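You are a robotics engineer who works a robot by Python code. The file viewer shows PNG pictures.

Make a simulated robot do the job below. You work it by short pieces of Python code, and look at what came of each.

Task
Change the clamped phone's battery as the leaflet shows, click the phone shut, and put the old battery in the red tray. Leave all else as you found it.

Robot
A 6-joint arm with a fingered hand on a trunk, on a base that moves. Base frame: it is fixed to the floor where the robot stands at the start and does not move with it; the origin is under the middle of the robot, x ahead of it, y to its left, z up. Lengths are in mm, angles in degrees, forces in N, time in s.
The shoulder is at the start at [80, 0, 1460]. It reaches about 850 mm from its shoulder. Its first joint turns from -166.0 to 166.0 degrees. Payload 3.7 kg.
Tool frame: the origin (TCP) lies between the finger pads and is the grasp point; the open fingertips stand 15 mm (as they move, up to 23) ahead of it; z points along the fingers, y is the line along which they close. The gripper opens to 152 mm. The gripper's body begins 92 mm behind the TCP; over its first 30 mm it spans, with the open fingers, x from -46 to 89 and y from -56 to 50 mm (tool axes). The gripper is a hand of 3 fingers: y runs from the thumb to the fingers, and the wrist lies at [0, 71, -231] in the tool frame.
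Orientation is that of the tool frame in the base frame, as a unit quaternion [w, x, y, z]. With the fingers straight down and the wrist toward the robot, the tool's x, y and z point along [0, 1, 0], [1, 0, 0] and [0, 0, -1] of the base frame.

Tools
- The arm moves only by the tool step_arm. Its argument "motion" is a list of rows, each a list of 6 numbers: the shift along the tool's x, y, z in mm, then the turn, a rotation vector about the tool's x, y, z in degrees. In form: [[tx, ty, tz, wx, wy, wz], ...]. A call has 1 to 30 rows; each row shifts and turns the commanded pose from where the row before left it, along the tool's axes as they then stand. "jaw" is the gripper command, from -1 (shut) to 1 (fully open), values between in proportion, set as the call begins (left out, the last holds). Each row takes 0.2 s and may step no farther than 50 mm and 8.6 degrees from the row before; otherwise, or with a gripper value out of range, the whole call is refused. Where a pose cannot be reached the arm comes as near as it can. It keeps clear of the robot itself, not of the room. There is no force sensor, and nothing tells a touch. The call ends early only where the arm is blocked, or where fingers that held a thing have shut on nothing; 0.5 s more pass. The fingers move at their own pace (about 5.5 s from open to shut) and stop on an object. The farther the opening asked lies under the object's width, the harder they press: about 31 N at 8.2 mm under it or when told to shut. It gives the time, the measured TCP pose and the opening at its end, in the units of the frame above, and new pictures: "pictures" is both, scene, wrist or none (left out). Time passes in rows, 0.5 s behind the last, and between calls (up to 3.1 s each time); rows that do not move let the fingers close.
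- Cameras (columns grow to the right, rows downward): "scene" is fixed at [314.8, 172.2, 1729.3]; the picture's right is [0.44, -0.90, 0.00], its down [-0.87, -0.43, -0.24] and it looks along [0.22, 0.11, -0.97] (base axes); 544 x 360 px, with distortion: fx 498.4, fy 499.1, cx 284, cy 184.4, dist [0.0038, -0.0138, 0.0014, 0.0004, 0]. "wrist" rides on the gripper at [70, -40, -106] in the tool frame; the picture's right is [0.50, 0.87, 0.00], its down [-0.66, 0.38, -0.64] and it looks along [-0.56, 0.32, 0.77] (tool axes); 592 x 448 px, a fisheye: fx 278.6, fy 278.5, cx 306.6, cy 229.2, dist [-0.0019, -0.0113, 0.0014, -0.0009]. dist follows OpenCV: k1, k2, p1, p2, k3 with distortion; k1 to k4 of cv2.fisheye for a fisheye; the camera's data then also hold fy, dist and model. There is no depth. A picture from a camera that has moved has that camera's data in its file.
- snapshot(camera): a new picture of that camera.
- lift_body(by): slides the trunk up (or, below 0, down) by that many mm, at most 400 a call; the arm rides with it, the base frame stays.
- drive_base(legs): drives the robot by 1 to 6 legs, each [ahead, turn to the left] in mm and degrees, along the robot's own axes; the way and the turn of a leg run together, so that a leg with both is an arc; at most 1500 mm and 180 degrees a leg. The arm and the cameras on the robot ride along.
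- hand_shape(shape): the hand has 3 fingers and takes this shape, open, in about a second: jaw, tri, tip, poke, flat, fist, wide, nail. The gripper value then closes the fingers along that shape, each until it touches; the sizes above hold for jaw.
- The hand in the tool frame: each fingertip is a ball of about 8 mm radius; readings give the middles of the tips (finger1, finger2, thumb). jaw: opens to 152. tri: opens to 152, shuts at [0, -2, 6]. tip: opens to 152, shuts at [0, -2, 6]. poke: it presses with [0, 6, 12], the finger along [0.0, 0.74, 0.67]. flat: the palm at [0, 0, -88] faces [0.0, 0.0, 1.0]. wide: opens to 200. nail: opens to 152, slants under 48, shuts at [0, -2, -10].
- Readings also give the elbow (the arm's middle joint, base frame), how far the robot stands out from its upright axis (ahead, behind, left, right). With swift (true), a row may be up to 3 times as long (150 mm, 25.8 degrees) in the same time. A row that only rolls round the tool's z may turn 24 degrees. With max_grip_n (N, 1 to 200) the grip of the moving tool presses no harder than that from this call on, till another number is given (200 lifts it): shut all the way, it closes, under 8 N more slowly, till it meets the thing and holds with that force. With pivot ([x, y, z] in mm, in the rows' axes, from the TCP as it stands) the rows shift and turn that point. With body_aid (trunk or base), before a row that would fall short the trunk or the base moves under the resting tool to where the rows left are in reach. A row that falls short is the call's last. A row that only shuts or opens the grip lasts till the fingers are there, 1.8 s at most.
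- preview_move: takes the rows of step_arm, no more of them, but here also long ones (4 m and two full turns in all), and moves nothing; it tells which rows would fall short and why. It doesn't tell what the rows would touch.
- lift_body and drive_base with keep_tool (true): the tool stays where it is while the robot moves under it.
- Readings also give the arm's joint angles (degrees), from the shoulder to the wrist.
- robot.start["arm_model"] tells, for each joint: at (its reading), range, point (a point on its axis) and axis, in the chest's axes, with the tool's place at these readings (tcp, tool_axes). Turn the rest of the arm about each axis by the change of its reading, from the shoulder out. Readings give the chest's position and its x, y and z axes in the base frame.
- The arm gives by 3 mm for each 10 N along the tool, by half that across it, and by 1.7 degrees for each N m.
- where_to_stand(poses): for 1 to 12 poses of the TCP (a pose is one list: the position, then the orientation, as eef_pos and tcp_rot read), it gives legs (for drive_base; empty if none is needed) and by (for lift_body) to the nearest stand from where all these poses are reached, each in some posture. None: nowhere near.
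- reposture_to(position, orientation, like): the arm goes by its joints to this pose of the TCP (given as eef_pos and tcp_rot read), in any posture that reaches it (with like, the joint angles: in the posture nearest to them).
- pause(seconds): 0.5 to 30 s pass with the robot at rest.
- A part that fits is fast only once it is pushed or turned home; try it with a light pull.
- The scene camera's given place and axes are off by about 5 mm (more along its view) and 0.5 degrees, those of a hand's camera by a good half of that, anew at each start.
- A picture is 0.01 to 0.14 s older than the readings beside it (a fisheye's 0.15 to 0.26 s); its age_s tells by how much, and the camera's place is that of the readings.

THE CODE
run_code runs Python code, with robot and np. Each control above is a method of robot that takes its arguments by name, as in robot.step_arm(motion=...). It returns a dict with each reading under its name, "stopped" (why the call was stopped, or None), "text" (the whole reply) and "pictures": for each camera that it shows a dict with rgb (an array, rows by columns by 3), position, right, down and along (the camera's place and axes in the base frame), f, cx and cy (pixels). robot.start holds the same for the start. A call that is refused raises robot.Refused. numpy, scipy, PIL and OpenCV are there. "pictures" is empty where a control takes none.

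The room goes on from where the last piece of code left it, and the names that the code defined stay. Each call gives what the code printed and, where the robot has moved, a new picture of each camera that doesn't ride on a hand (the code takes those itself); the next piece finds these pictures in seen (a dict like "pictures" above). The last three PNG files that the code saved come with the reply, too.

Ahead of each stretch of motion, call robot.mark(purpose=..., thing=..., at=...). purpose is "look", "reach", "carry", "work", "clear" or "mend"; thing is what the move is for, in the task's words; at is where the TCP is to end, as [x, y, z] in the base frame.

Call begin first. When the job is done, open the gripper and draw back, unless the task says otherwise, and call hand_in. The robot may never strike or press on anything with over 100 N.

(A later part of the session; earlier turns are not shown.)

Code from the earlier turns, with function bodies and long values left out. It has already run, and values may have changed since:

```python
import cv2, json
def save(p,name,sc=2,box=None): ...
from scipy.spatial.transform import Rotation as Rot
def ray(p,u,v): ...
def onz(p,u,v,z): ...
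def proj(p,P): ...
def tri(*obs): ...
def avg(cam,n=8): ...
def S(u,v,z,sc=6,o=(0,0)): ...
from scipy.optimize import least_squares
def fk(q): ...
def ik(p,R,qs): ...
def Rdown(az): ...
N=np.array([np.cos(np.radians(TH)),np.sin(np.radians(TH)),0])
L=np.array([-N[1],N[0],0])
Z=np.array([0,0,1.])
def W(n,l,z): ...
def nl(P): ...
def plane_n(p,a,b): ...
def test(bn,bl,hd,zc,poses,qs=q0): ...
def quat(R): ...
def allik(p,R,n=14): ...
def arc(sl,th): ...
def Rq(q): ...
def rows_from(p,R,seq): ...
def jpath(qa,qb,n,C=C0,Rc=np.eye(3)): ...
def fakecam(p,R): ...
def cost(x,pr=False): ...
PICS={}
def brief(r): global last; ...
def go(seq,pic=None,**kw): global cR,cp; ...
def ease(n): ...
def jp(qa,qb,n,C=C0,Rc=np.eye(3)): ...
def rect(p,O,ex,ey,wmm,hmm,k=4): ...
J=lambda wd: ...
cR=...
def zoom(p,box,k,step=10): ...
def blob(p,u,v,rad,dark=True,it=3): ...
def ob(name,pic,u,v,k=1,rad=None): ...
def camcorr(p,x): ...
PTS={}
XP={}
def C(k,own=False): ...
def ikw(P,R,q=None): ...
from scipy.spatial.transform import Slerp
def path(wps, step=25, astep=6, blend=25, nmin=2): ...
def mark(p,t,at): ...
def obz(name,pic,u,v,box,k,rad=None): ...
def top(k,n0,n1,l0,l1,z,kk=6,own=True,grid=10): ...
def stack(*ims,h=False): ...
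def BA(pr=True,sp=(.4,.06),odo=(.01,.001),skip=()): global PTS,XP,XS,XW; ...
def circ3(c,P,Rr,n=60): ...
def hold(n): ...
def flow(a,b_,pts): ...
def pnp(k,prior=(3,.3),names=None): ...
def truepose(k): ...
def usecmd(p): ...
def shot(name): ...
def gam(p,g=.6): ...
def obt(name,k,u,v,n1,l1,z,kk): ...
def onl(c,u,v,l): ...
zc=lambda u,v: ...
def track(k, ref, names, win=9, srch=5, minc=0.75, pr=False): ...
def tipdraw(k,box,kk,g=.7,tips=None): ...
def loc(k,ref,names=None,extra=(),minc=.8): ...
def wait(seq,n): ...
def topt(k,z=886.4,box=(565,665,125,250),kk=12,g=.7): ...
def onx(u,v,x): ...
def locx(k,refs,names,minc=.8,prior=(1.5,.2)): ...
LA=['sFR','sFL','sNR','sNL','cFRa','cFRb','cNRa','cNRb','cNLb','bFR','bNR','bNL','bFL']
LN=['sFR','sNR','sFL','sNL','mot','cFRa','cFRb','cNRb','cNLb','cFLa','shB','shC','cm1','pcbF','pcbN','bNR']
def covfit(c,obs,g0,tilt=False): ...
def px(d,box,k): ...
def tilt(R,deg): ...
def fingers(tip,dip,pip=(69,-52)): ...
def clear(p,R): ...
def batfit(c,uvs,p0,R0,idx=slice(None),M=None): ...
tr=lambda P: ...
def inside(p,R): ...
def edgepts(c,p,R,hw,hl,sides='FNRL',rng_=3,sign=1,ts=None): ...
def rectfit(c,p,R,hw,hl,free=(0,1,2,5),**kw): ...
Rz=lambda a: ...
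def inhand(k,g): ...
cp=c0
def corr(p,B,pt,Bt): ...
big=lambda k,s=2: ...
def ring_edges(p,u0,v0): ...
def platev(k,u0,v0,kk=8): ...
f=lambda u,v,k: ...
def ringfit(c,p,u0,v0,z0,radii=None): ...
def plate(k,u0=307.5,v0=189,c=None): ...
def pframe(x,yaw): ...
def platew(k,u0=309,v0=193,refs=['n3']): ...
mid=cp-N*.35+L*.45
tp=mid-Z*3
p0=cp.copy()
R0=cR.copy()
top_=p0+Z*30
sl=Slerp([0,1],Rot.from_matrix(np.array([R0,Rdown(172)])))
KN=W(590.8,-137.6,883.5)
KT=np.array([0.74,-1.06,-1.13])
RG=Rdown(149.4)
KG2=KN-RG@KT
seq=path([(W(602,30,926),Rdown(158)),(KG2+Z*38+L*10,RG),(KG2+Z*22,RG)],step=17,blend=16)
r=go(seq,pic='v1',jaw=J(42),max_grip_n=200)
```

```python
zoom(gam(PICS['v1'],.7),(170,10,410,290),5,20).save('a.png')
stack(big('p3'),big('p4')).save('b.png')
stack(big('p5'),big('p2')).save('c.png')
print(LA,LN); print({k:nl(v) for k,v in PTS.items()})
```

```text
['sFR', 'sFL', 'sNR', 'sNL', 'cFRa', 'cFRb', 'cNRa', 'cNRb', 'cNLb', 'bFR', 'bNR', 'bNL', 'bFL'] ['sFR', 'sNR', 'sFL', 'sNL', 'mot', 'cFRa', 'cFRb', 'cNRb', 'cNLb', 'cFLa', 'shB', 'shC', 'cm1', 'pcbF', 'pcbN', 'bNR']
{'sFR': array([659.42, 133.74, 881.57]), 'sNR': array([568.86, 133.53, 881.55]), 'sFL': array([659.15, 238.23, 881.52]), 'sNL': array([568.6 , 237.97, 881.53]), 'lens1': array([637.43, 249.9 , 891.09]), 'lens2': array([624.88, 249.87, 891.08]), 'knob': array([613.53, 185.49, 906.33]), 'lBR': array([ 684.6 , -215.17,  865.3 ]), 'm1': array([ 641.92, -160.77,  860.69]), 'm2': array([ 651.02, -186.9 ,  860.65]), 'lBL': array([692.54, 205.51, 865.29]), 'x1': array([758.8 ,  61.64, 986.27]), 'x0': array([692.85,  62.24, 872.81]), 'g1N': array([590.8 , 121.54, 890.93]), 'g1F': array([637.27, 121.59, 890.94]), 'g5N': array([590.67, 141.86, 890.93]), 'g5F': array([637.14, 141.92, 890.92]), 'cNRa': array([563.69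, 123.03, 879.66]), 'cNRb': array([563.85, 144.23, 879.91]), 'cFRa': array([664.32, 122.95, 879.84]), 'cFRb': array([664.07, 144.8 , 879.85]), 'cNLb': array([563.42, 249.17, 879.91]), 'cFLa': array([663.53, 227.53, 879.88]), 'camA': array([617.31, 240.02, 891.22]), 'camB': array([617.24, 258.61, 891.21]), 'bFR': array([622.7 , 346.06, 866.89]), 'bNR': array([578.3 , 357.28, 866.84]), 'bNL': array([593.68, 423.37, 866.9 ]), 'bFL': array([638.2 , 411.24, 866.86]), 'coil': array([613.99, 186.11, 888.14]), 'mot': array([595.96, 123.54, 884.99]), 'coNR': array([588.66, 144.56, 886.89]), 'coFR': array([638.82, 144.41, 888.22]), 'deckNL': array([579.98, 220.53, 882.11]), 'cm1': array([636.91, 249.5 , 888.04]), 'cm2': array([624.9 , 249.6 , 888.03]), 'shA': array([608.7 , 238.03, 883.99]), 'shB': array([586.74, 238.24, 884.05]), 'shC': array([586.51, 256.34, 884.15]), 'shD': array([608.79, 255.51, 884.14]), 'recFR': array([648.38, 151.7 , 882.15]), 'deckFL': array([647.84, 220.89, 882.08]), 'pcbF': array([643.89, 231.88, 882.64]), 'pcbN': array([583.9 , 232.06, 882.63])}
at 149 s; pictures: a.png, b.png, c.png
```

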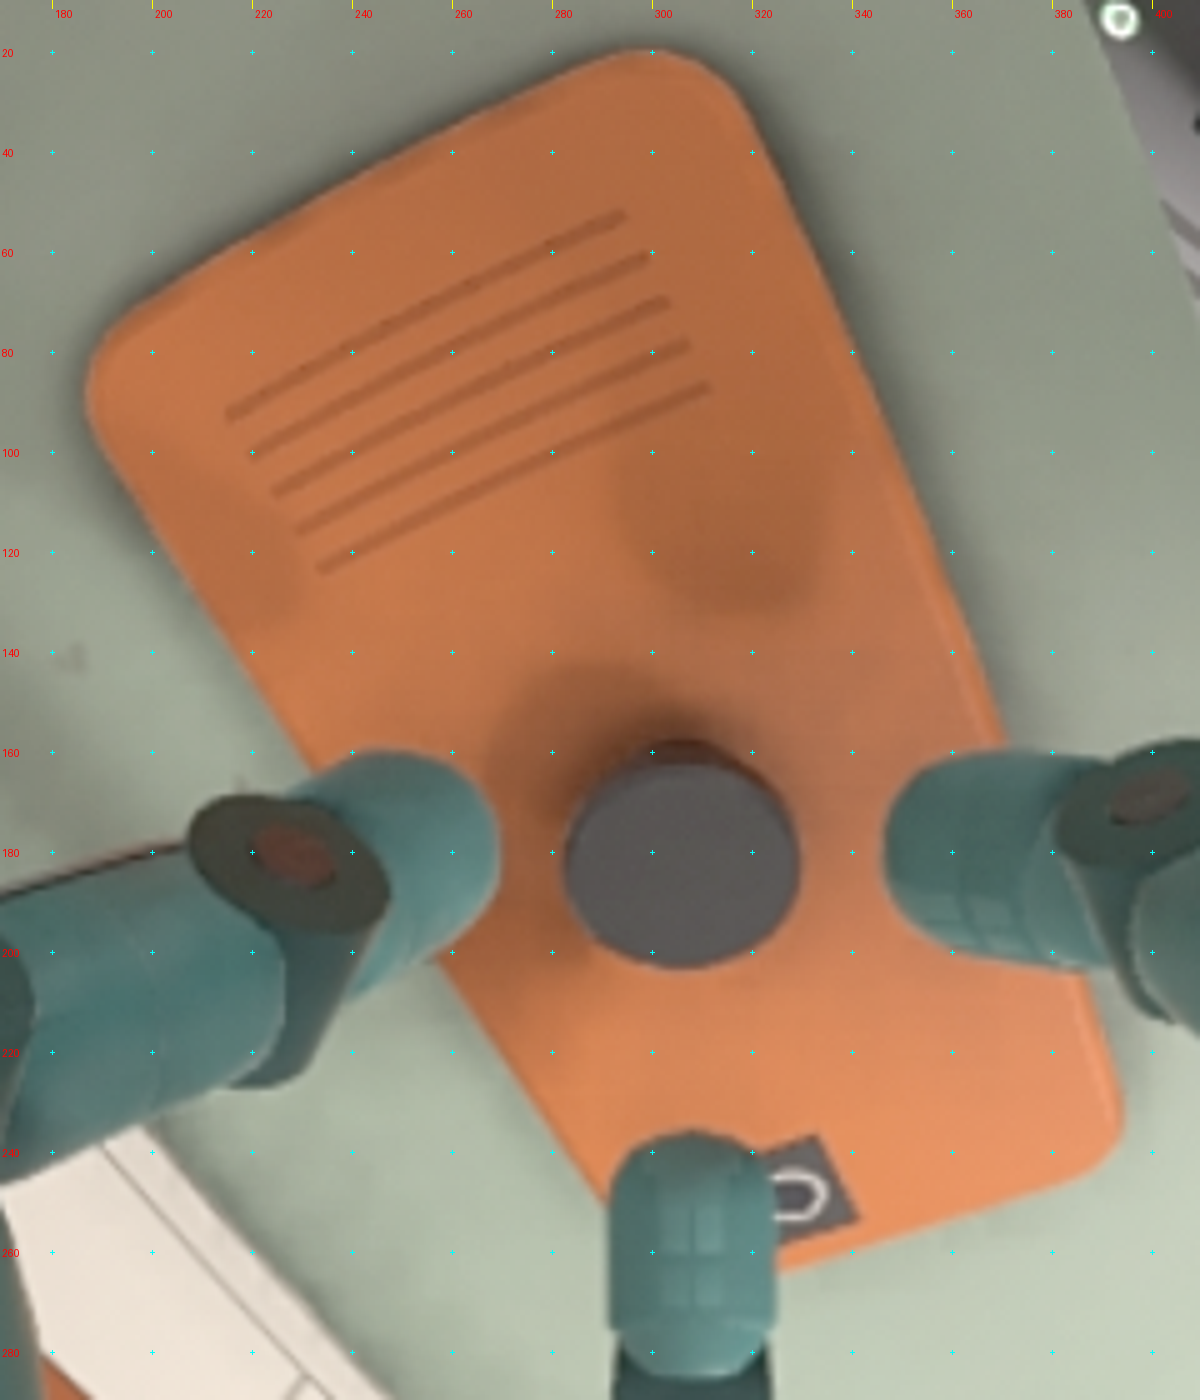

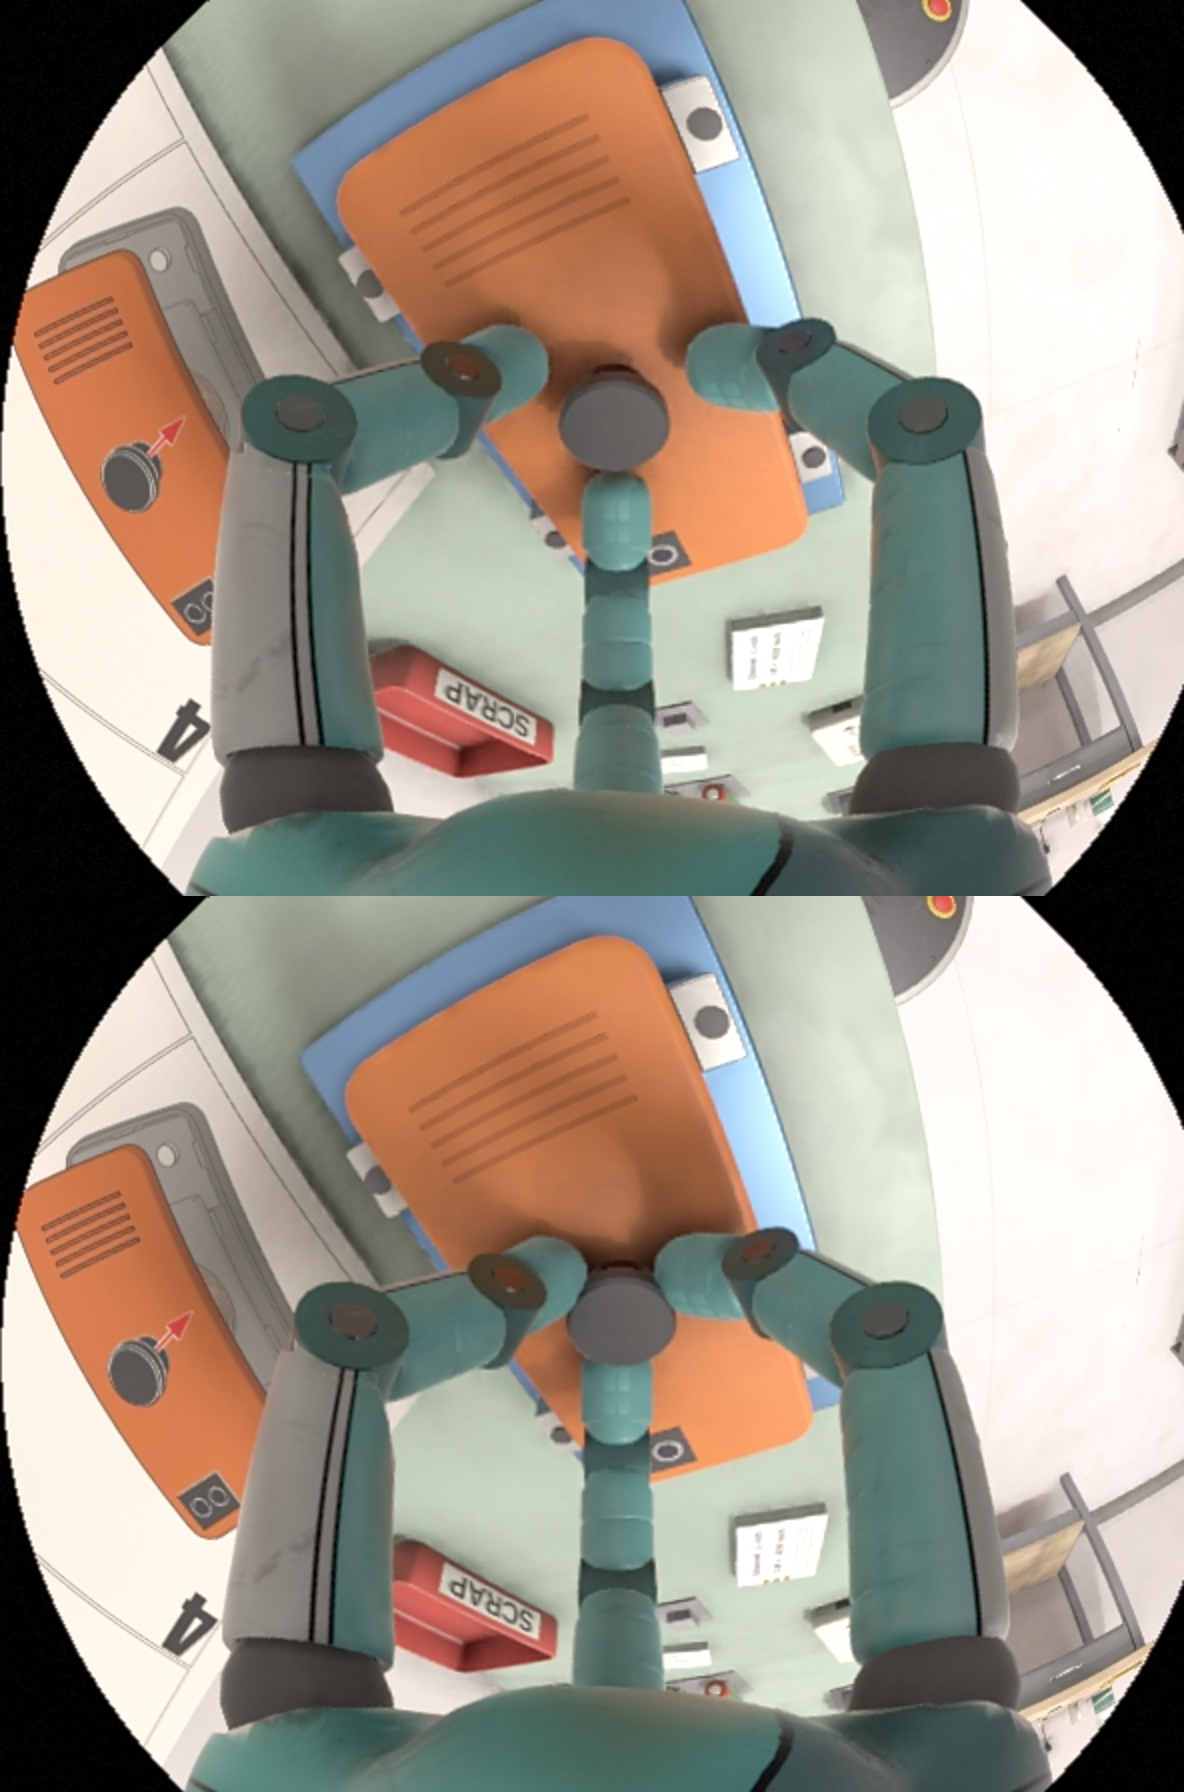

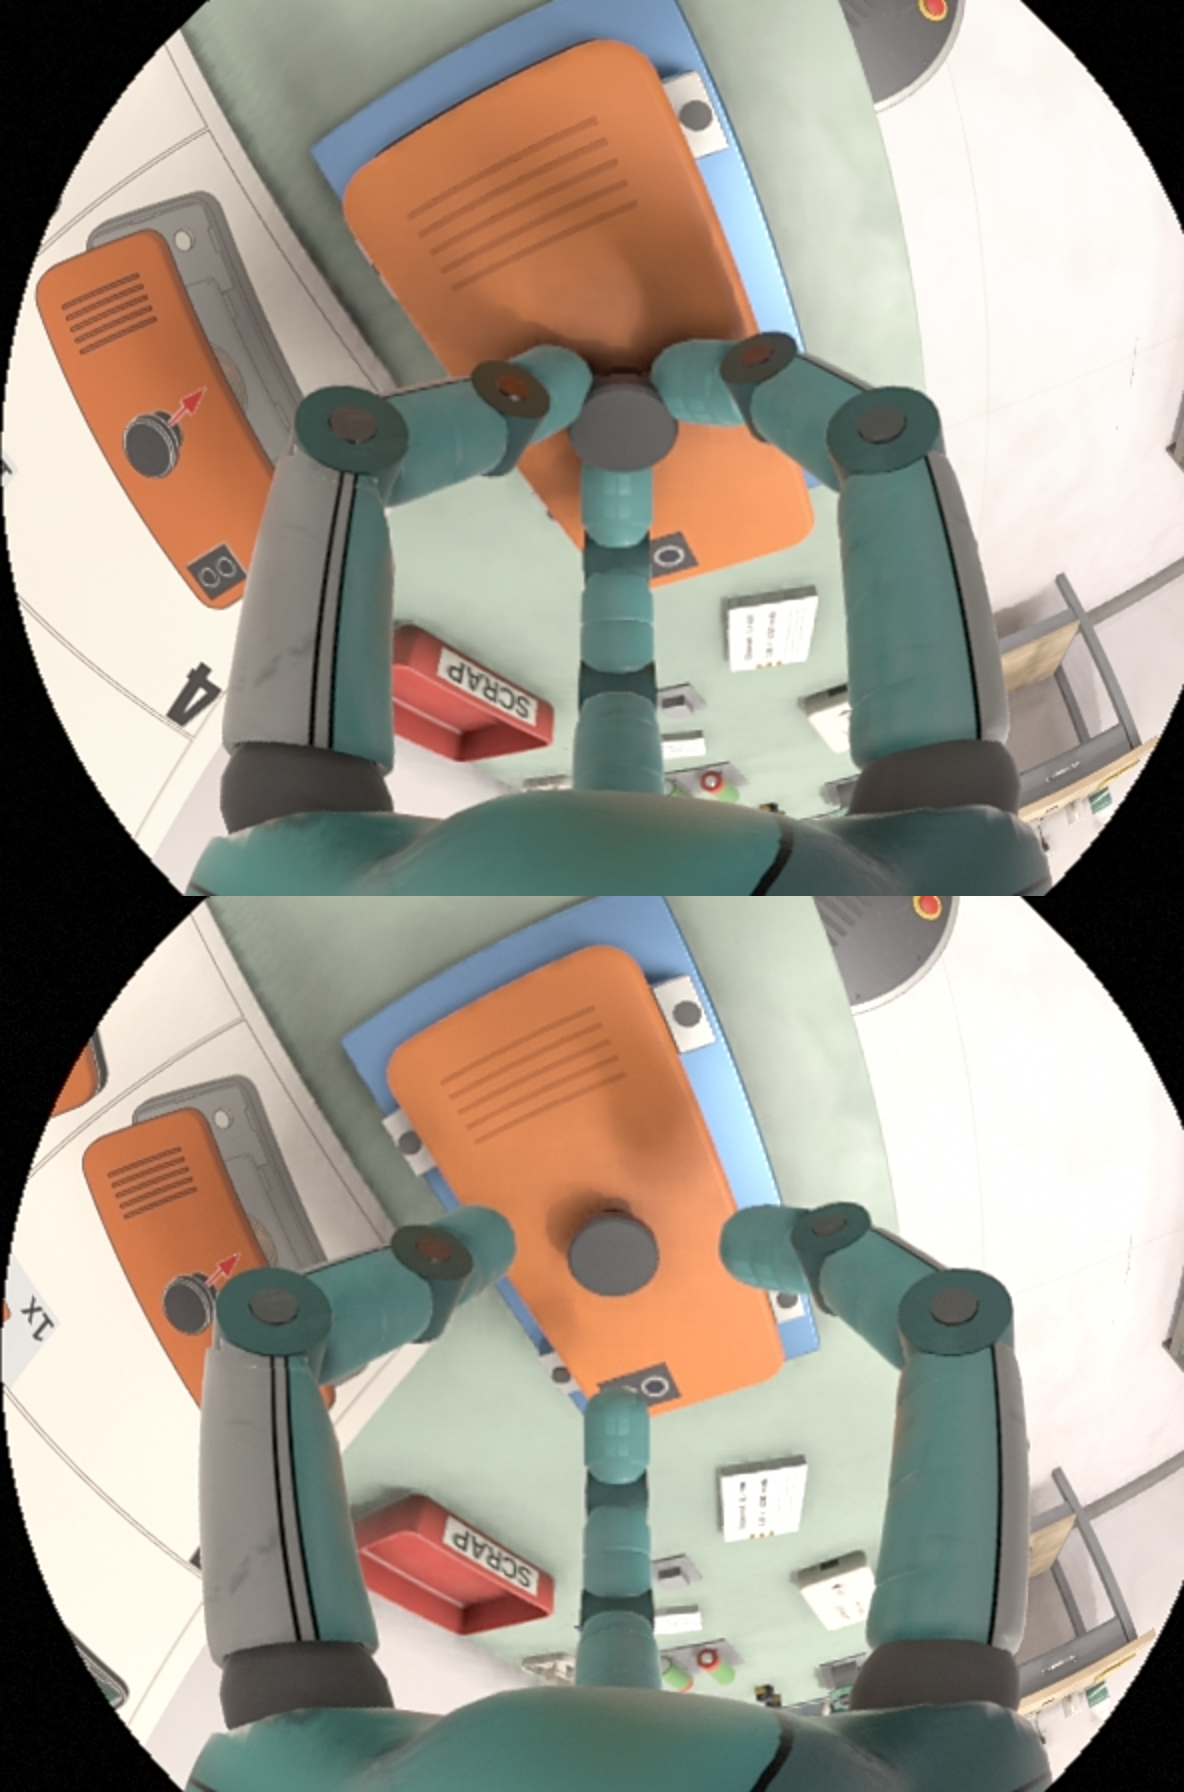

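```python
K0=PTS['knob'].copy(); cref=C('p3',True)
CP={n:PTS[n] for n in ['g1N','g1F','g5N','g5F','camA','camB','lens2','knob']}
CP['g3N']=(PTS['g1N']+PTS['g5N'])/2; CP['g3F']=(PTS['g1F']+PTS['g5F'])/2
def incover(c,x):
    R=Rot.from_rotvec(np.radians(x[3:])).as_matrix(); d=dict(c)
    d['position']=K0+R.T@(np.array(c['position'])-x[:3])
    for a in ('right','down','along'): d[a]=R.T@np.array(c[a])
    return d
def covtrack(c,x0,tl=True,pr=True):
    x=np.array(x0,float); kk=5
    for srch in (3,1.6,1):
        ci=incover(c,x); ob_={}; sc={}
        for n_,P in CP.items():
            win={'knob':14,'lens2':5,'camA':4,'camB':4}.get(n_,5)
            def patch(c_,h): 
                g=np.log(rect(c_,P+h*N+h*L,-L,-N,2*h,2*h,kk)[...,0].astype(np.float32)+5); return g
            m=cv2.matchTemplate(patch(ci,win+srch),patch(cref,win),cv2.TM_CCOEFF_NORMED)
            y,u=np.unravel_index(m.argmax(),m.shape); sc[n_]=round(float(m.max()),2)
            if m.max()<.7 or min(u,y)==0 or max(u,y)==m.shape[0]-1: continue
            dx=(m[y,u-1]-m[y,u+1])/(2*(m[y,u-1]-2*m[y,u]+m[y,u+1])); dy=(m[y-1,u]-m[y+1,u])/(2*(m[y-1,u]-2*m[y,u]+m[y+1,u]))
            ob_[n_]=proj(ci,P-L*((u+dx)/kk-srch)-N*((y+dy)/kk-srch))
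        ns=list(ob_); Q=np.array([CP[n]-K0 for n in ns]); uv=np.array([ob_[n] for n in ns])
        fun=lambda y:np.r_[(proj(c,Rot.from_rotvec(np.radians(y[3:])).apply(Q)+y[:3])-uv).ravel(),y[3:5]*(.1 if tl else 100)]
        r_=least_squares(fun,x,loss='soft_l1',f_scale=.3); x=r_.x
    if pr: print('knob',nl(x[:3]),'-home',nl(x[:3]-K0),'rot',nl(x[3:]),'res',dict(zip(ns,np.linalg.norm(r_.fun[:-2].reshape(-1,2),axis=1).round(1).tolist())))
    return x
x0=covfit(C('v1'),px(dict(g1N=(627,213),g1F=(225,416),g5N=(711,386),g5F=(317,572),lens2=(796,1194),camA=(816,1134),camB=(861,1220),knob=(682,867)),(170,10),5),KN)
xv=covtrack(C('v1'),x0,tl=False); covtrack(C('v1'),x0)
print('p3 knob in tool',truepose('p3')[1].T@(K0-truepose('p3')[0]), 'p4' in XP)
for k in ['p2','p3']: covtrack(C(k,True),np.r_[K0,0,0,0])
LB=['sFR','sFL','sNR','sNL','cFRa','cFRb','cNRa','cNRb','cNLb']
locx('p4',['p3'],[LB]); covtrack(C('p4',True),np.r_[K0,0,0,0]); print('p4 knob in tool',truepose('p4')[1].T@(K0-truepose('p4')[0]))
```

```text
knob [ 590.95 -138.65  879.34] rot [-0.   -0.   -0.55] res 0.62
knob [ 590.87 -138.44  879.31] -home [ -22.66 -323.93  -27.02] rot [-0.   -0.   -0.61] res {'g1N': 0.1, 'g1F': 0.6, 'g5N': 0.3, 'camA': 0.1, 'camB': 0.1, 'lens2': 0.1, 'g3N': 0.2, 'g3F': 0.4}
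knob [ 590.83 -138.43  879.39] -home [ -22.7  -323.93  -26.94] rot [-0.08 -0.11 -0.62] res {'g1N': 0.1, 'g1F': 0.5, 'g5N': 0.3, 'camA': 0.1, 'camB': 0.1, 'lens2': 0.1, 'g3N': 0.1, 'g3F': 0.5}
p3 knob in tool [ 0.74 -1.06 -1.13] False
knob [613.37 185.57 906.33] -home [-0.16  0.07 -0.  ] rot [ 0.08 -0.39 -0.09] res {'g1N': 0.1, 'g1F': 0.0, 'g5N': 0.1, 'camA': 0.2, 'camB': 0.1, 'lens2': 0.1, 'g3N': 0.2, 'g3F': 0.2}
knob [613.53 185.5  906.32] -home [ 0.    0.   -0.01] rot [ 0.   -0.01  0.  ] res {'g1N': 0.0, 'g1F': 0.0, 'g5N': 0.0, 'g5F': 0.0, 'camA': 0.0, 'camB': 0.0, 'lens2': 0.0, 'knob': 0.0, 'g3N': 0.0, 'g3F': 0.0}
p4 res {'sFR': 0.2, 'sNR': 0.0, 'sFL': 0.1, 'cNRa': 0.2, 'cNRb': 0.2, 'cFRa': 0.2, 'cFRb': 0.3}
  vision tcp [614.96 185.61 906.02] - cmd [ 0.73 -1.42  1.22] [-0.09 -0.08  0.06] - reading [ 0.15 -1.59 -1.12]
knob [613.62 185.48 906.43] -home [ 0.09 -0.01  0.1 ] rot [ 0.18 -0.13  0.07] res {'g1N': 0.1, 'g1F': 0.3, 'g5N': 0.4, 'g5F': 0.7, 'camA': 0.1, 'camB': 0.1, 'lens2': 0.1, 'knob': 0.4, 'g3N': 0.1, 'g3F': 0.3}
p4 knob in tool [ 1.22  0.75 -0.32]
at 149 s; pictures: none, as the robot has not moved
```

```python
tgt=W(590.8,-138.2,882.3)
r=go(path([(tgt,RG)],step=6),pic='v2')
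xv=covtrack(C('v2'),np.r_[W(590.8,-138.2,881.5),0,0,-.6],tl=False); print('knob in tool',cR.T@(xv[:3]-cp))
stack(zoom(gam(PICS['v2'],.7),(220,130,400,300),4,10),zoom(gam(PICS['p3'],.7),(220,130,400,300),4,10),h=True).save('b.png')
```

```text
t 149.7 nl [ 592.81 -138.27  884.7 ] err [ 2.01 -0.07  2.4 ] [0.08 0.35 0.09] grip 41.2 tips [[24.8, 15.5, 6.5], [-25.1, 14.1, 6.1], [0.3, -30.2, 6.6]] q [69.0, -8.2, 0.0, 105.5, -13.8, -59.8, -158.6] chest [249.4, 134.0, 1461.2]  
   pic v2 tcp [ 591.47 -138.35  883.97] err [ 0.67 -0.15  1.67] [0.13 0.16 0.12]
knob [ 590.46 -136.97  879.68] -home [ -23.07 -322.47  -26.65] rot [-0.   -0.   -0.66] res {'g1N': 0.1, 'g1F': 0.2, 'g5F': 0.5, 'camA': 0.1, 'camB': 0.2, 'lens2': 0.2, 'knob': 0.2, 'g3N': 0.5, 'g3F': 0.1}
knob in tool [-0.44  1.2   2.62]
at 150 s; pictures: scene, b.png
```

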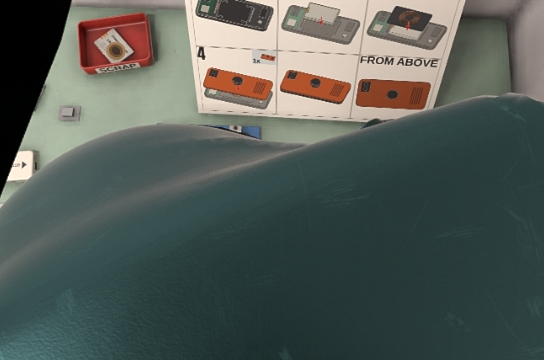

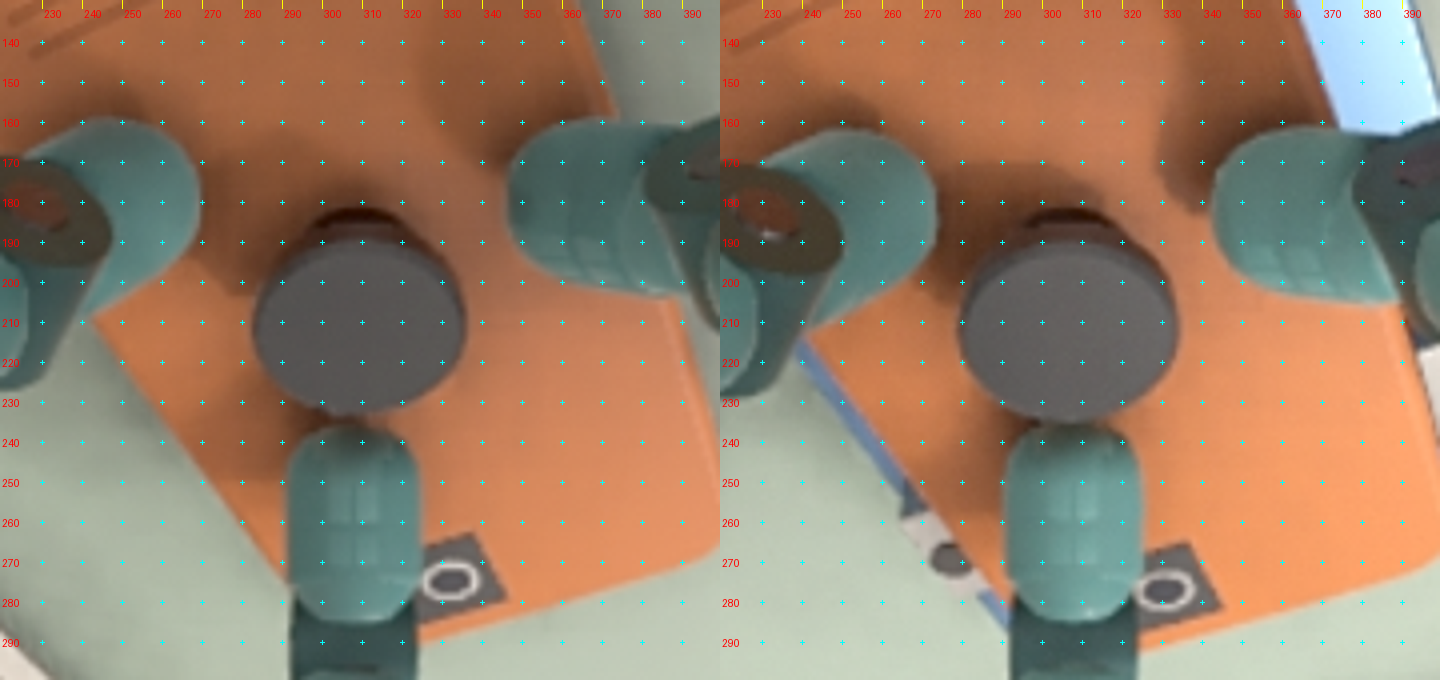

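```python
tgt=cp+cR@np.array([-.8,1.3,2.8])
r=go([(tgt,RG)]*5,pic='v3',jaw=-1,max_grip_n=200)
xv=covtrack(C('v3'),np.r_[cp+Z*.5,0,0,-.6]); print('knob in tool',cR.T@(xv[:3]-cp))
stack(zoom(gam(PICS['v3'],.7),(160,10,420,300),3,20),zoom(gam(PICS['p4'],.7),(160,10,420,300),3,20),h=True).save('b.png')
```

```text
t 151.2 nl [ 593.6  -137.97  883.  ] err [ 2.9  -1.29  3.5 ] [-0.01  0.11 -0.07] grip 21.0 tips [[15.9, 8.5, 5.2], [-16.6, 9.6, 4.9], [0.1, -17.0, 5.4]] q [68.6, -8.3, 0.0, 105.3, -14.1, -59.4, -158.0] chest [249.4, 134.2, 1461.1]  
   pic v3 tcp [ 592.15 -136.61  883.09] err [1.45 0.07 3.59] [-0.04  0.09 -0.  ]
knob [ 589.62 -137.4   880.02] -home [ -23.91 -322.9   -26.31] rot [-0.32 -0.46 -0.65] res {'g1N': 0.1, 'g1F': 0.3, 'g5N': 0.2, 'g5F': 0.5, 'camA': 0.1, 'camB': 0.1, 'lens2': 0.2, 'knob': 0.0, 'g3N': 0.2, 'g3F': 0.0}
knob in tool [ 1.3   0.03 -0.52]
at 151 s; pictures: scene, b.png
```

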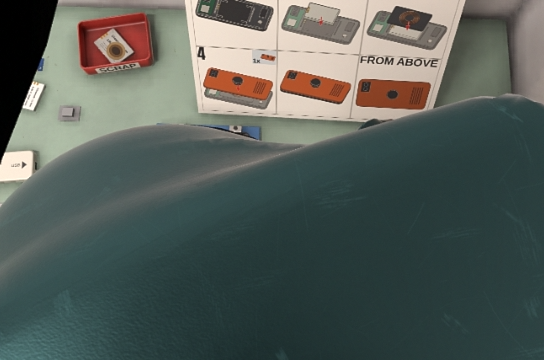

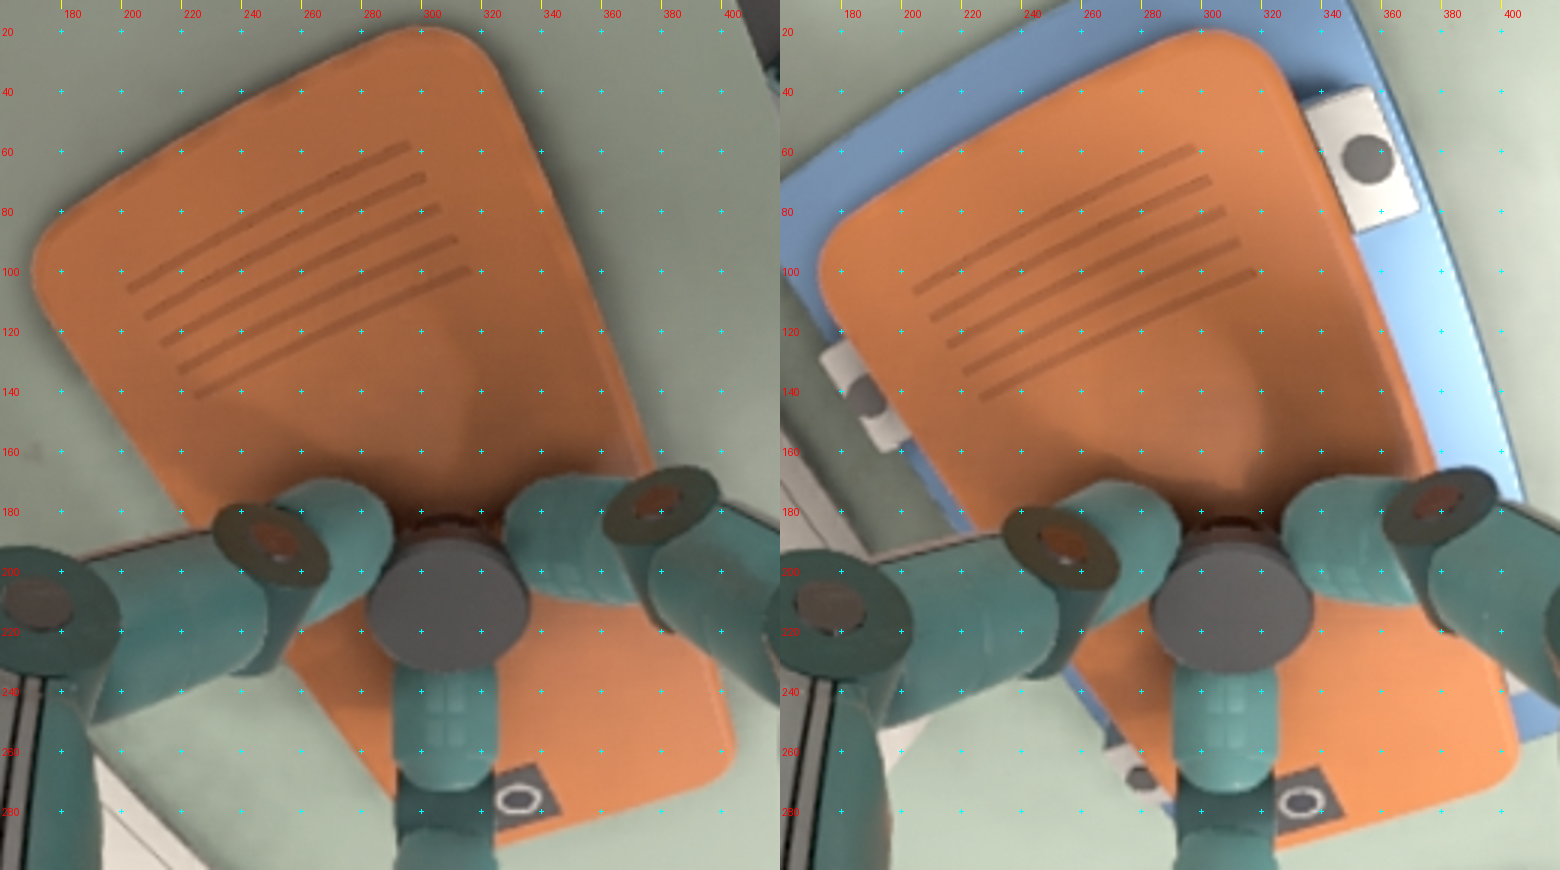

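```python
KT=cR.T@(xv[:3]-cp); RH=Rdown(150.05); KH=K0-RH@KT; print(nl(KH))
mark('carry','cover',KH)
seq=path([(cp+Z*30,cR),(W(598,-40,930),cR),(KH+Z*26-L*12,RH),(KH+Z*11,RH)],step=20,blend=18)
print(len(seq),robot.preview_move(motion=rows_from(cp,cR,seq))['text'][:22])
r=go(seq,pic='v4')
locx('v4',['p3'],[LB])
xv=covtrack(C('v4',True),np.r_[truepose('v4')[0]+cR@KT,0,0,0])
stack(big('v4'),big('p5')).save('b.png')
```

```text
[614.6  186.23 905.81]
19 every row is in reach

t 155.5 nl [615.5  186.58 917.  ] err [0.91 0.35 0.19] [-0.13  0.1  -0.05] grip 20.9 tips [[15.9, 8.5, 5.2], [-14.4, 9.5, 5.1], [-0.6, -15.9, 4.5]] q [-5.4, -1.5, 0.0, 105.9, -41.1, -102.6, -97.5] chest [249.4, 134.2, 1461.2]  
   pic v4 tcp [616.73 187.56 917.12] err [2.13 1.33 0.31] [-0.03  0.07 -0.14]
v4 res {'sNR': 0.1, 'cNRa': 0.1, 'cNRb': 0.1}
  vision tcp [615.25 185.05 916.58] - cmd [ 0.66 -1.18 -0.23] [-0.05 -0.03  0.  ] - reading [-1.47 -2.51 -0.54]
knob [613.9  185.17 918.32] -home [ 0.37 -0.32 11.99] rot [-0.12 -0.3   0.22] res {'g1N': 0.1, 'g1F': 0.3, 'g5N': 0.8, 'g5F': 0.9, 'camA': 0.0, 'camB': 0.1, 'lens2': 0.0, 'knob': 0.5, 'g3N': 0.1, 'g3F': 0.4}
at 155 s; pictures: scene, b.png
```

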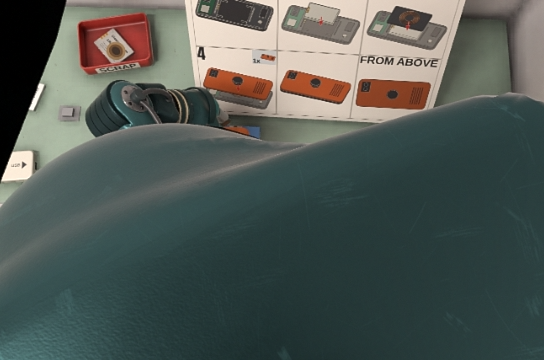

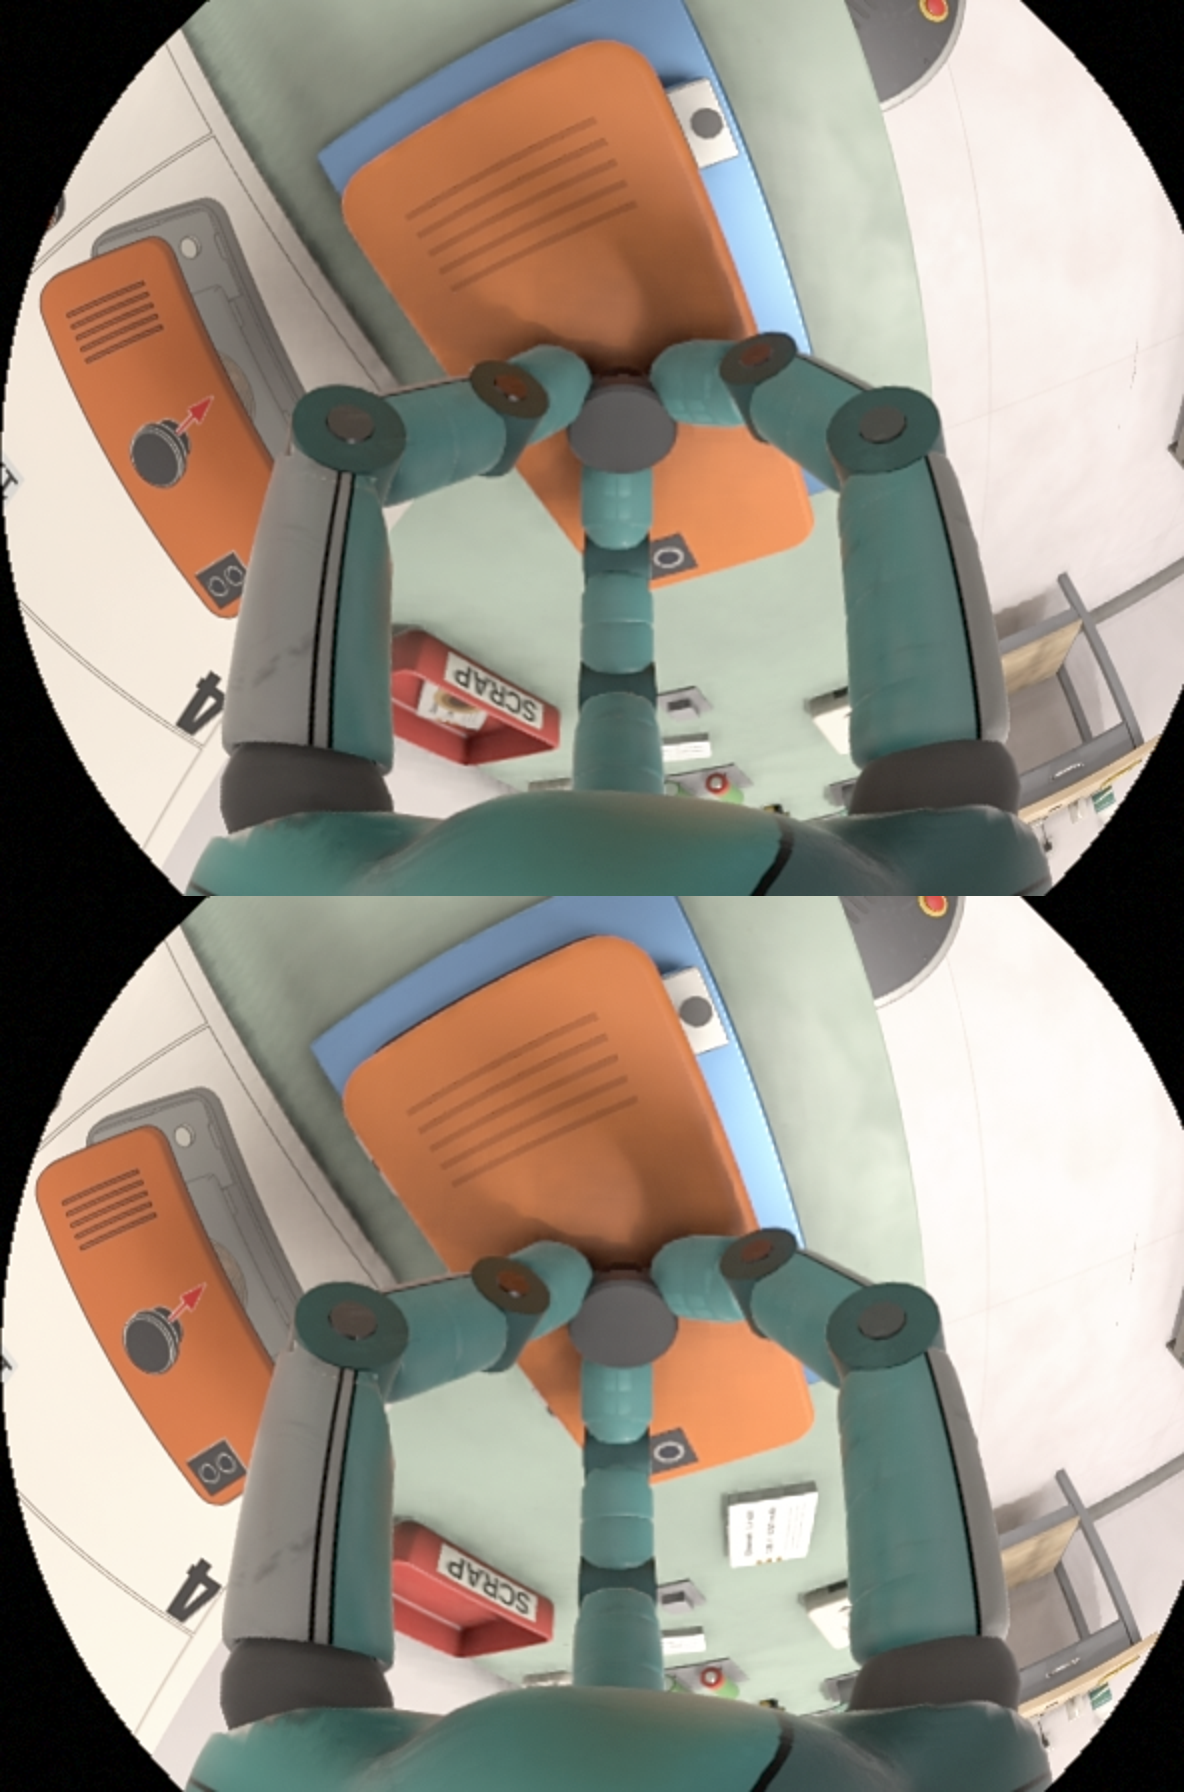

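```python
c4=C('p4',True)
nL=np.cross(PTS['lBL']-PTS['lBR'],PTS['x1']-PTS['lBR']); nL/=np.linalg.norm(nL)
def onleaf(c,u,v):
    o,d=ray(c,u,v); return o+d*((PTS['x1']-o)@nL)/(d@nL)
def tri2(obs):
    A=np.zeros((3,3)); b_=np.zeros(3)
    for k,uv in obs:
        o,d=ray(C(k,True),*uv); d=d/np.linalg.norm(d); M=np.eye(3)-np.outer(d,d); A+=M; b_+=M@o
    return np.linalg.solve(A,b_)
bc=tri2([('p3',(844/2-.5,504/2-.5)),('p2',(819/2-.5,(1351-896)/2-.5)),('q20',(764/2-.5,524/2-.5))]); print(nl(bc))
zb=bc[2]
eL=np.cross(nL,Z); eL/=np.linalg.norm(eL); eU=np.cross(nL,eL)
XM={}
for n_,(u,v) in dict(knobp=(139,1376),arrow=(183,1324),lens=(208,1503),four=(190,1628),motp=(168,1155),gr=(90,1235),xl=(191,1037),tip=(80,1165)).items():
    XM[n_]=(onleaf(c4,u/2,(v-896)/2),eL,eU,9)
for n_,(u,v) in dict(bFRc=(302,1057),bNLc=(851,1400)).items(): XM[n_]=(onz(c4,u/2,(v-896)/2,zb),-L,-N,5)
for n_ in ['sFR','sFL','sNR','sNL','cFRa','cFRb','cNRa','cNRb','cNLb']: XM[n_]=(PTS[n_],-L,-N,5.5 if n_[0]=='s' else 4)
def locy(k,ref='p4',pr=True):
    c=C(k); cr=C(ref,True); x=XP.get(k,np.zeros(6)).copy(); kk=4
    for srch in (4,1.5):
        ci=camcorr(c,x); ob_={}
        for n_,(P,a,b_,win) in XM.items():
            patch=lambda c_,h: rect(c_,P-h*a-h*b_,a,b_,2*h,2*h,kk)
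            m=cv2.matchTemplate(patch(ci,win+srch),patch(cr,win),cv2.TM_CCOEFF_NORMED)
            y,u=np.unravel_index(m.argmax(),m.shape)
            if m.max()<.88 or min(u,y)==0 or max(u,y)==m.shape[0]-1: continue
            dx=(m[y,u-1]-m[y,u+1])/(2*(m[y,u-1]-2*m[y,u]+m[y,u+1])); dy=(m[y-1,u]-m[y+1,u])/(2*(m[y-1,u]-2*m[y,u]+m[y+1,u]))
            ob_[n_]=proj(ci,P+a*((u+dx)/kk-srch)+b_*((y+dy)/kk-srch))
        ns=list(ob_); Q=np.array([XM[n][0] for n in ns]); uv=np.array([ob_[n] for n in ns])
        r_=least_squares(lambda y:np.r_[(proj(camcorr(c,y),Q)-uv).ravel()/.2,y/([8]*3+[.6]*3)],x,loss='cauchy',f_scale=2); x=r_.x
    XP[k]=x; t,R=truepose(k); p=PICS[k]
    if pr: print(k,dict(zip(ns,np.linalg.norm(r_.fun[:-6].reshape(-1,2)*.2,axis=1).round(1).tolist())),'\n  vision tcp',nl(t),'- cmd',nl(t-p['cp']),nl(np.degrees(Rot.from_matrix(R@p['cR'].T).as_rotvec())))
def coverw(k,ref='p4',inhand=True):
    locy(k,ref); t,R=truepose(k)
    x=covtrack(C(k,True),np.r_[t+R@KT if inhand else K0,0,0,0]); print('  knob in tool',R.T@(x[:3]-t)); return x
xv=coverw('p4'); xv=coverw('p2','p3',False); xv=coverw('v4')
```

```text
[559.83 277.75 869.29]
p4 {'knobp': 0.0, 'arrow': 0.0, 'lens': 0.0, 'four': 0.0, 'motp': 0.0, 'gr': 0.0, 'xl': 0.0, 'tip': 0.0, 'bFRc': 0.0, 'bNLc': 0.0, 'sFR': 0.0, 'sFL': 0.0, 'sNR': 0.0, 'sNL': 0.0, 'cFRa': 0.0, 'cFRb': 0.0, 'cNRa': 0.0, 'cNRb': 0.0, 'cNLb': 0.0} 
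  vision tcp [614.96 185.61 906.02] - cmd [ 0.74 -1.42  1.22] [-0.09 -0.08  0.06]
knob [613.62 185.48 906.44] -home [ 0.09 -0.01  0.11] rot [ 0.17 -0.15  0.07] res {'g1N': 0.1, 'g1F': 0.3, 'g5N': 0.4, 'g5F': 0.7, 'camA': 0.1, 'camB': 0.1, 'lens2': 0.1, 'knob': 0.4, 'g3N': 0.1, 'g3F': 0.3}
  knob in tool [ 1.16  0.69 -0.42]
p2 {'motp': 0.1, 'gr': 0.1, 'xl': 0.1, 'tip': 0.1, 'bFRc': 0.8, 'bNLc': 0.7, 'sFR': 0.2, 'sFL': 0.1, 'sNR': 0.3, 'cFRa': 0.2, 'cFRb': 0.4, 'cNRa': 0.2, 'cNRb': 0.3, 'cNLb': 0.3} 
  vision tcp [612.81 185.62 937.66] - cmd [-1.19 -0.38 -0.34] [ 0.09 -0.18  0.42]
knob [613.52 185.52 905.89] -home [-0.01  0.03 -0.44] rot [ 0.25 -0.55 -0.08] res {'g1N': 0.1, 'g1F': 0.0, 'g5N': 0.1, 'camA': 0.2, 'camB': 0.1, 'lens2': 0.1, 'g3N': 0.2, 'g3F': 0.2}
  knob in tool [-0.4  -0.48 31.76]
v4 {'knobp': 0.0, 'arrow': 0.1, 'four': 0.1, 'motp': 0.1, 'gr': 0.1, 'xl': 0.1, 'tip': 0.0, 'bFRc': 0.5, 'sNR': 0.1, 'cNRa': 0.0, 'cNRb': 0.0} 
  vision tcp [615.66 184.91 916.77] - cmd [ 1.06 -1.33 -0.04] [-0.02  0.31 -0.12]
knob [614.31 185.03 918.52] -home [ 0.78 -0.47 12.19] rot [-0.1   0.01  0.1 ] res {'g1N': 0.1, 'g1F': 0.3, 'g5N': 0.8, 'g5F': 0.9, 'camA': 0.0, 'camB': 0.1, 'lens2': 0.0, 'knob': 0.5, 'g3N': 0.1, 'g3F': 0.4}
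  knob in tool [ 1.03  0.9  -1.74]
at 155 s; pictures: none, as the robot has not moved
```

```python
tgt=cp-N*.7+L*.45-Z*7.5
r=go(path([(tgt,cR)],step=2.5),pic='v5')
xv=coverw('v5')
```

```text
t 156.8 nl [615.2  184.42 911.1 ] err [ 1.3  -2.26  1.79] [-0.01  0.11 -0.05] grip 21.1 tips [[15.9, 8.5, 5.2], [-14.4, 9.5, 5.1], [-0.6, -15.9, 4.5]] q [-5.3, -1.9, 0.0, 104.8, -40.9, -101.4, -96.6] chest [249.4, 134.1, 1461.1]  
   pic v5 tcp [615.68 186.18 910.03] err [ 1.78 -0.5   0.72] [-0.02  0.09 -0.09]
v5 {'knobp': 0.1, 'arrow': 0.1, 'lens': 0.0, 'four': 0.2, 'motp': 0.1, 'gr': 2.3, 'xl': 0.1, 'tip': 0.1, 'bFRc': 0.3, 'bNLc': 0.4, 'sNR': 0.0, 'cFRa': 0.1, 'cFRb': 0.1, 'cNRa': 0.1, 'cNRb': 0.1} 
  vision tcp [615.29 185.4  909.03] - cmd [ 1.4  -1.28 -0.28] [ 0.12  0.14 -0.13]
knob [613.99 185.53 910.8 ] -home [0.46 0.03 4.47] rot [0.03 0.06 0.11] res {'g1N': 0.1, 'g1F': 0.3, 'g5N': 1.0, 'g5F': 0.7, 'camA': 0.1, 'camB': 0.1, 'lens2': 0.0, 'knob': 0.4, 'g3N': 0.1, 'g3F': 0.4}
  knob in tool [ 0.98  0.87 -1.77]
at 157 s; pictures: scene
```

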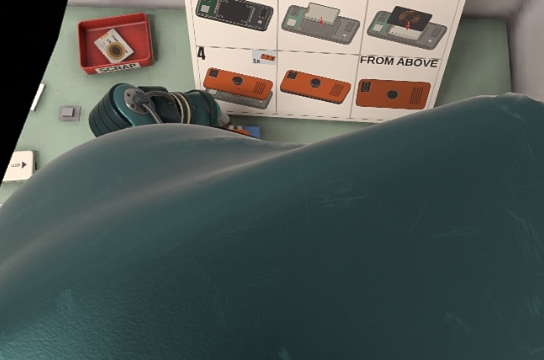

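```python
mid=cp-N*.4-Z*1; tgt=mid-Z*8.4
mark('work','cover',mid-Z*3.4)
r=go(path([(mid,cR),(tgt,cR)],step=1.8,blend=.5),pic='v6')
xv=coverw('v6')
stack(zoom(gam(PICS['v6'],.7),(140,0,440,300),3,20),zoom(gam(PICS['p4'],.7),(140,0,440,300),3,20),h=True).save('b.png')
```

```text
t 158.5 nl [613.95 186.29 905.9 ] err [ 0.45 -0.39  5.99] [-0.1  -0.13 -0.05] grip 21.1 tips [[15.9, 8.5, 5.2], [-14.4, 9.5, 5.1], [-0.6, -15.9, 4.5]] q [-5.5, -1.9, 0.0, 103.5, -40.9, -100.7, -95.6] chest [248.4, 132.9, 1461.4]  
   pic v6 tcp [613.77 186.8  906.72] err [0.27 0.12 6.81] [-0.04  0.05 -0.04]
v6 {'knobp': 0.0, 'arrow': 0.1, 'lens': 0.0, 'four': 0.1, 'motp': 0.0, 'gr': 0.8, 'xl': 0.1, 'tip': 0.0, 'bFRc': 0.1, 'bNLc': 1.3, 'sFR': 0.1, 'sFL': 0.1, 'sNR': 0.1, 'sNL': 0.4, 'cFRa': 0.1, 'cFRb': 0.2, 'cNRa': 0.0, 'cNRb': 0.2} 
  vision tcp [614.9  185.4  904.72] - cmd [ 1.4  -1.28  4.81] [ 0.14  0.08 -0.1 ]
knob [613.66 185.48 906.57] -home [ 0.13 -0.01  0.24] rot [0.07 0.22 0.13] res {'g1N': 0.0, 'g1F': 0.3, 'g5N': 1.0, 'g5F': 0.5, 'camA': 0.0, 'camB': 0.1, 'lens2': 0.0, 'knob': 0.5, 'g3N': 0.1, 'g3F': 0.2}
  knob in tool [ 0.95  0.8  -1.85]
at 158 s; pictures: scene, b.png
```

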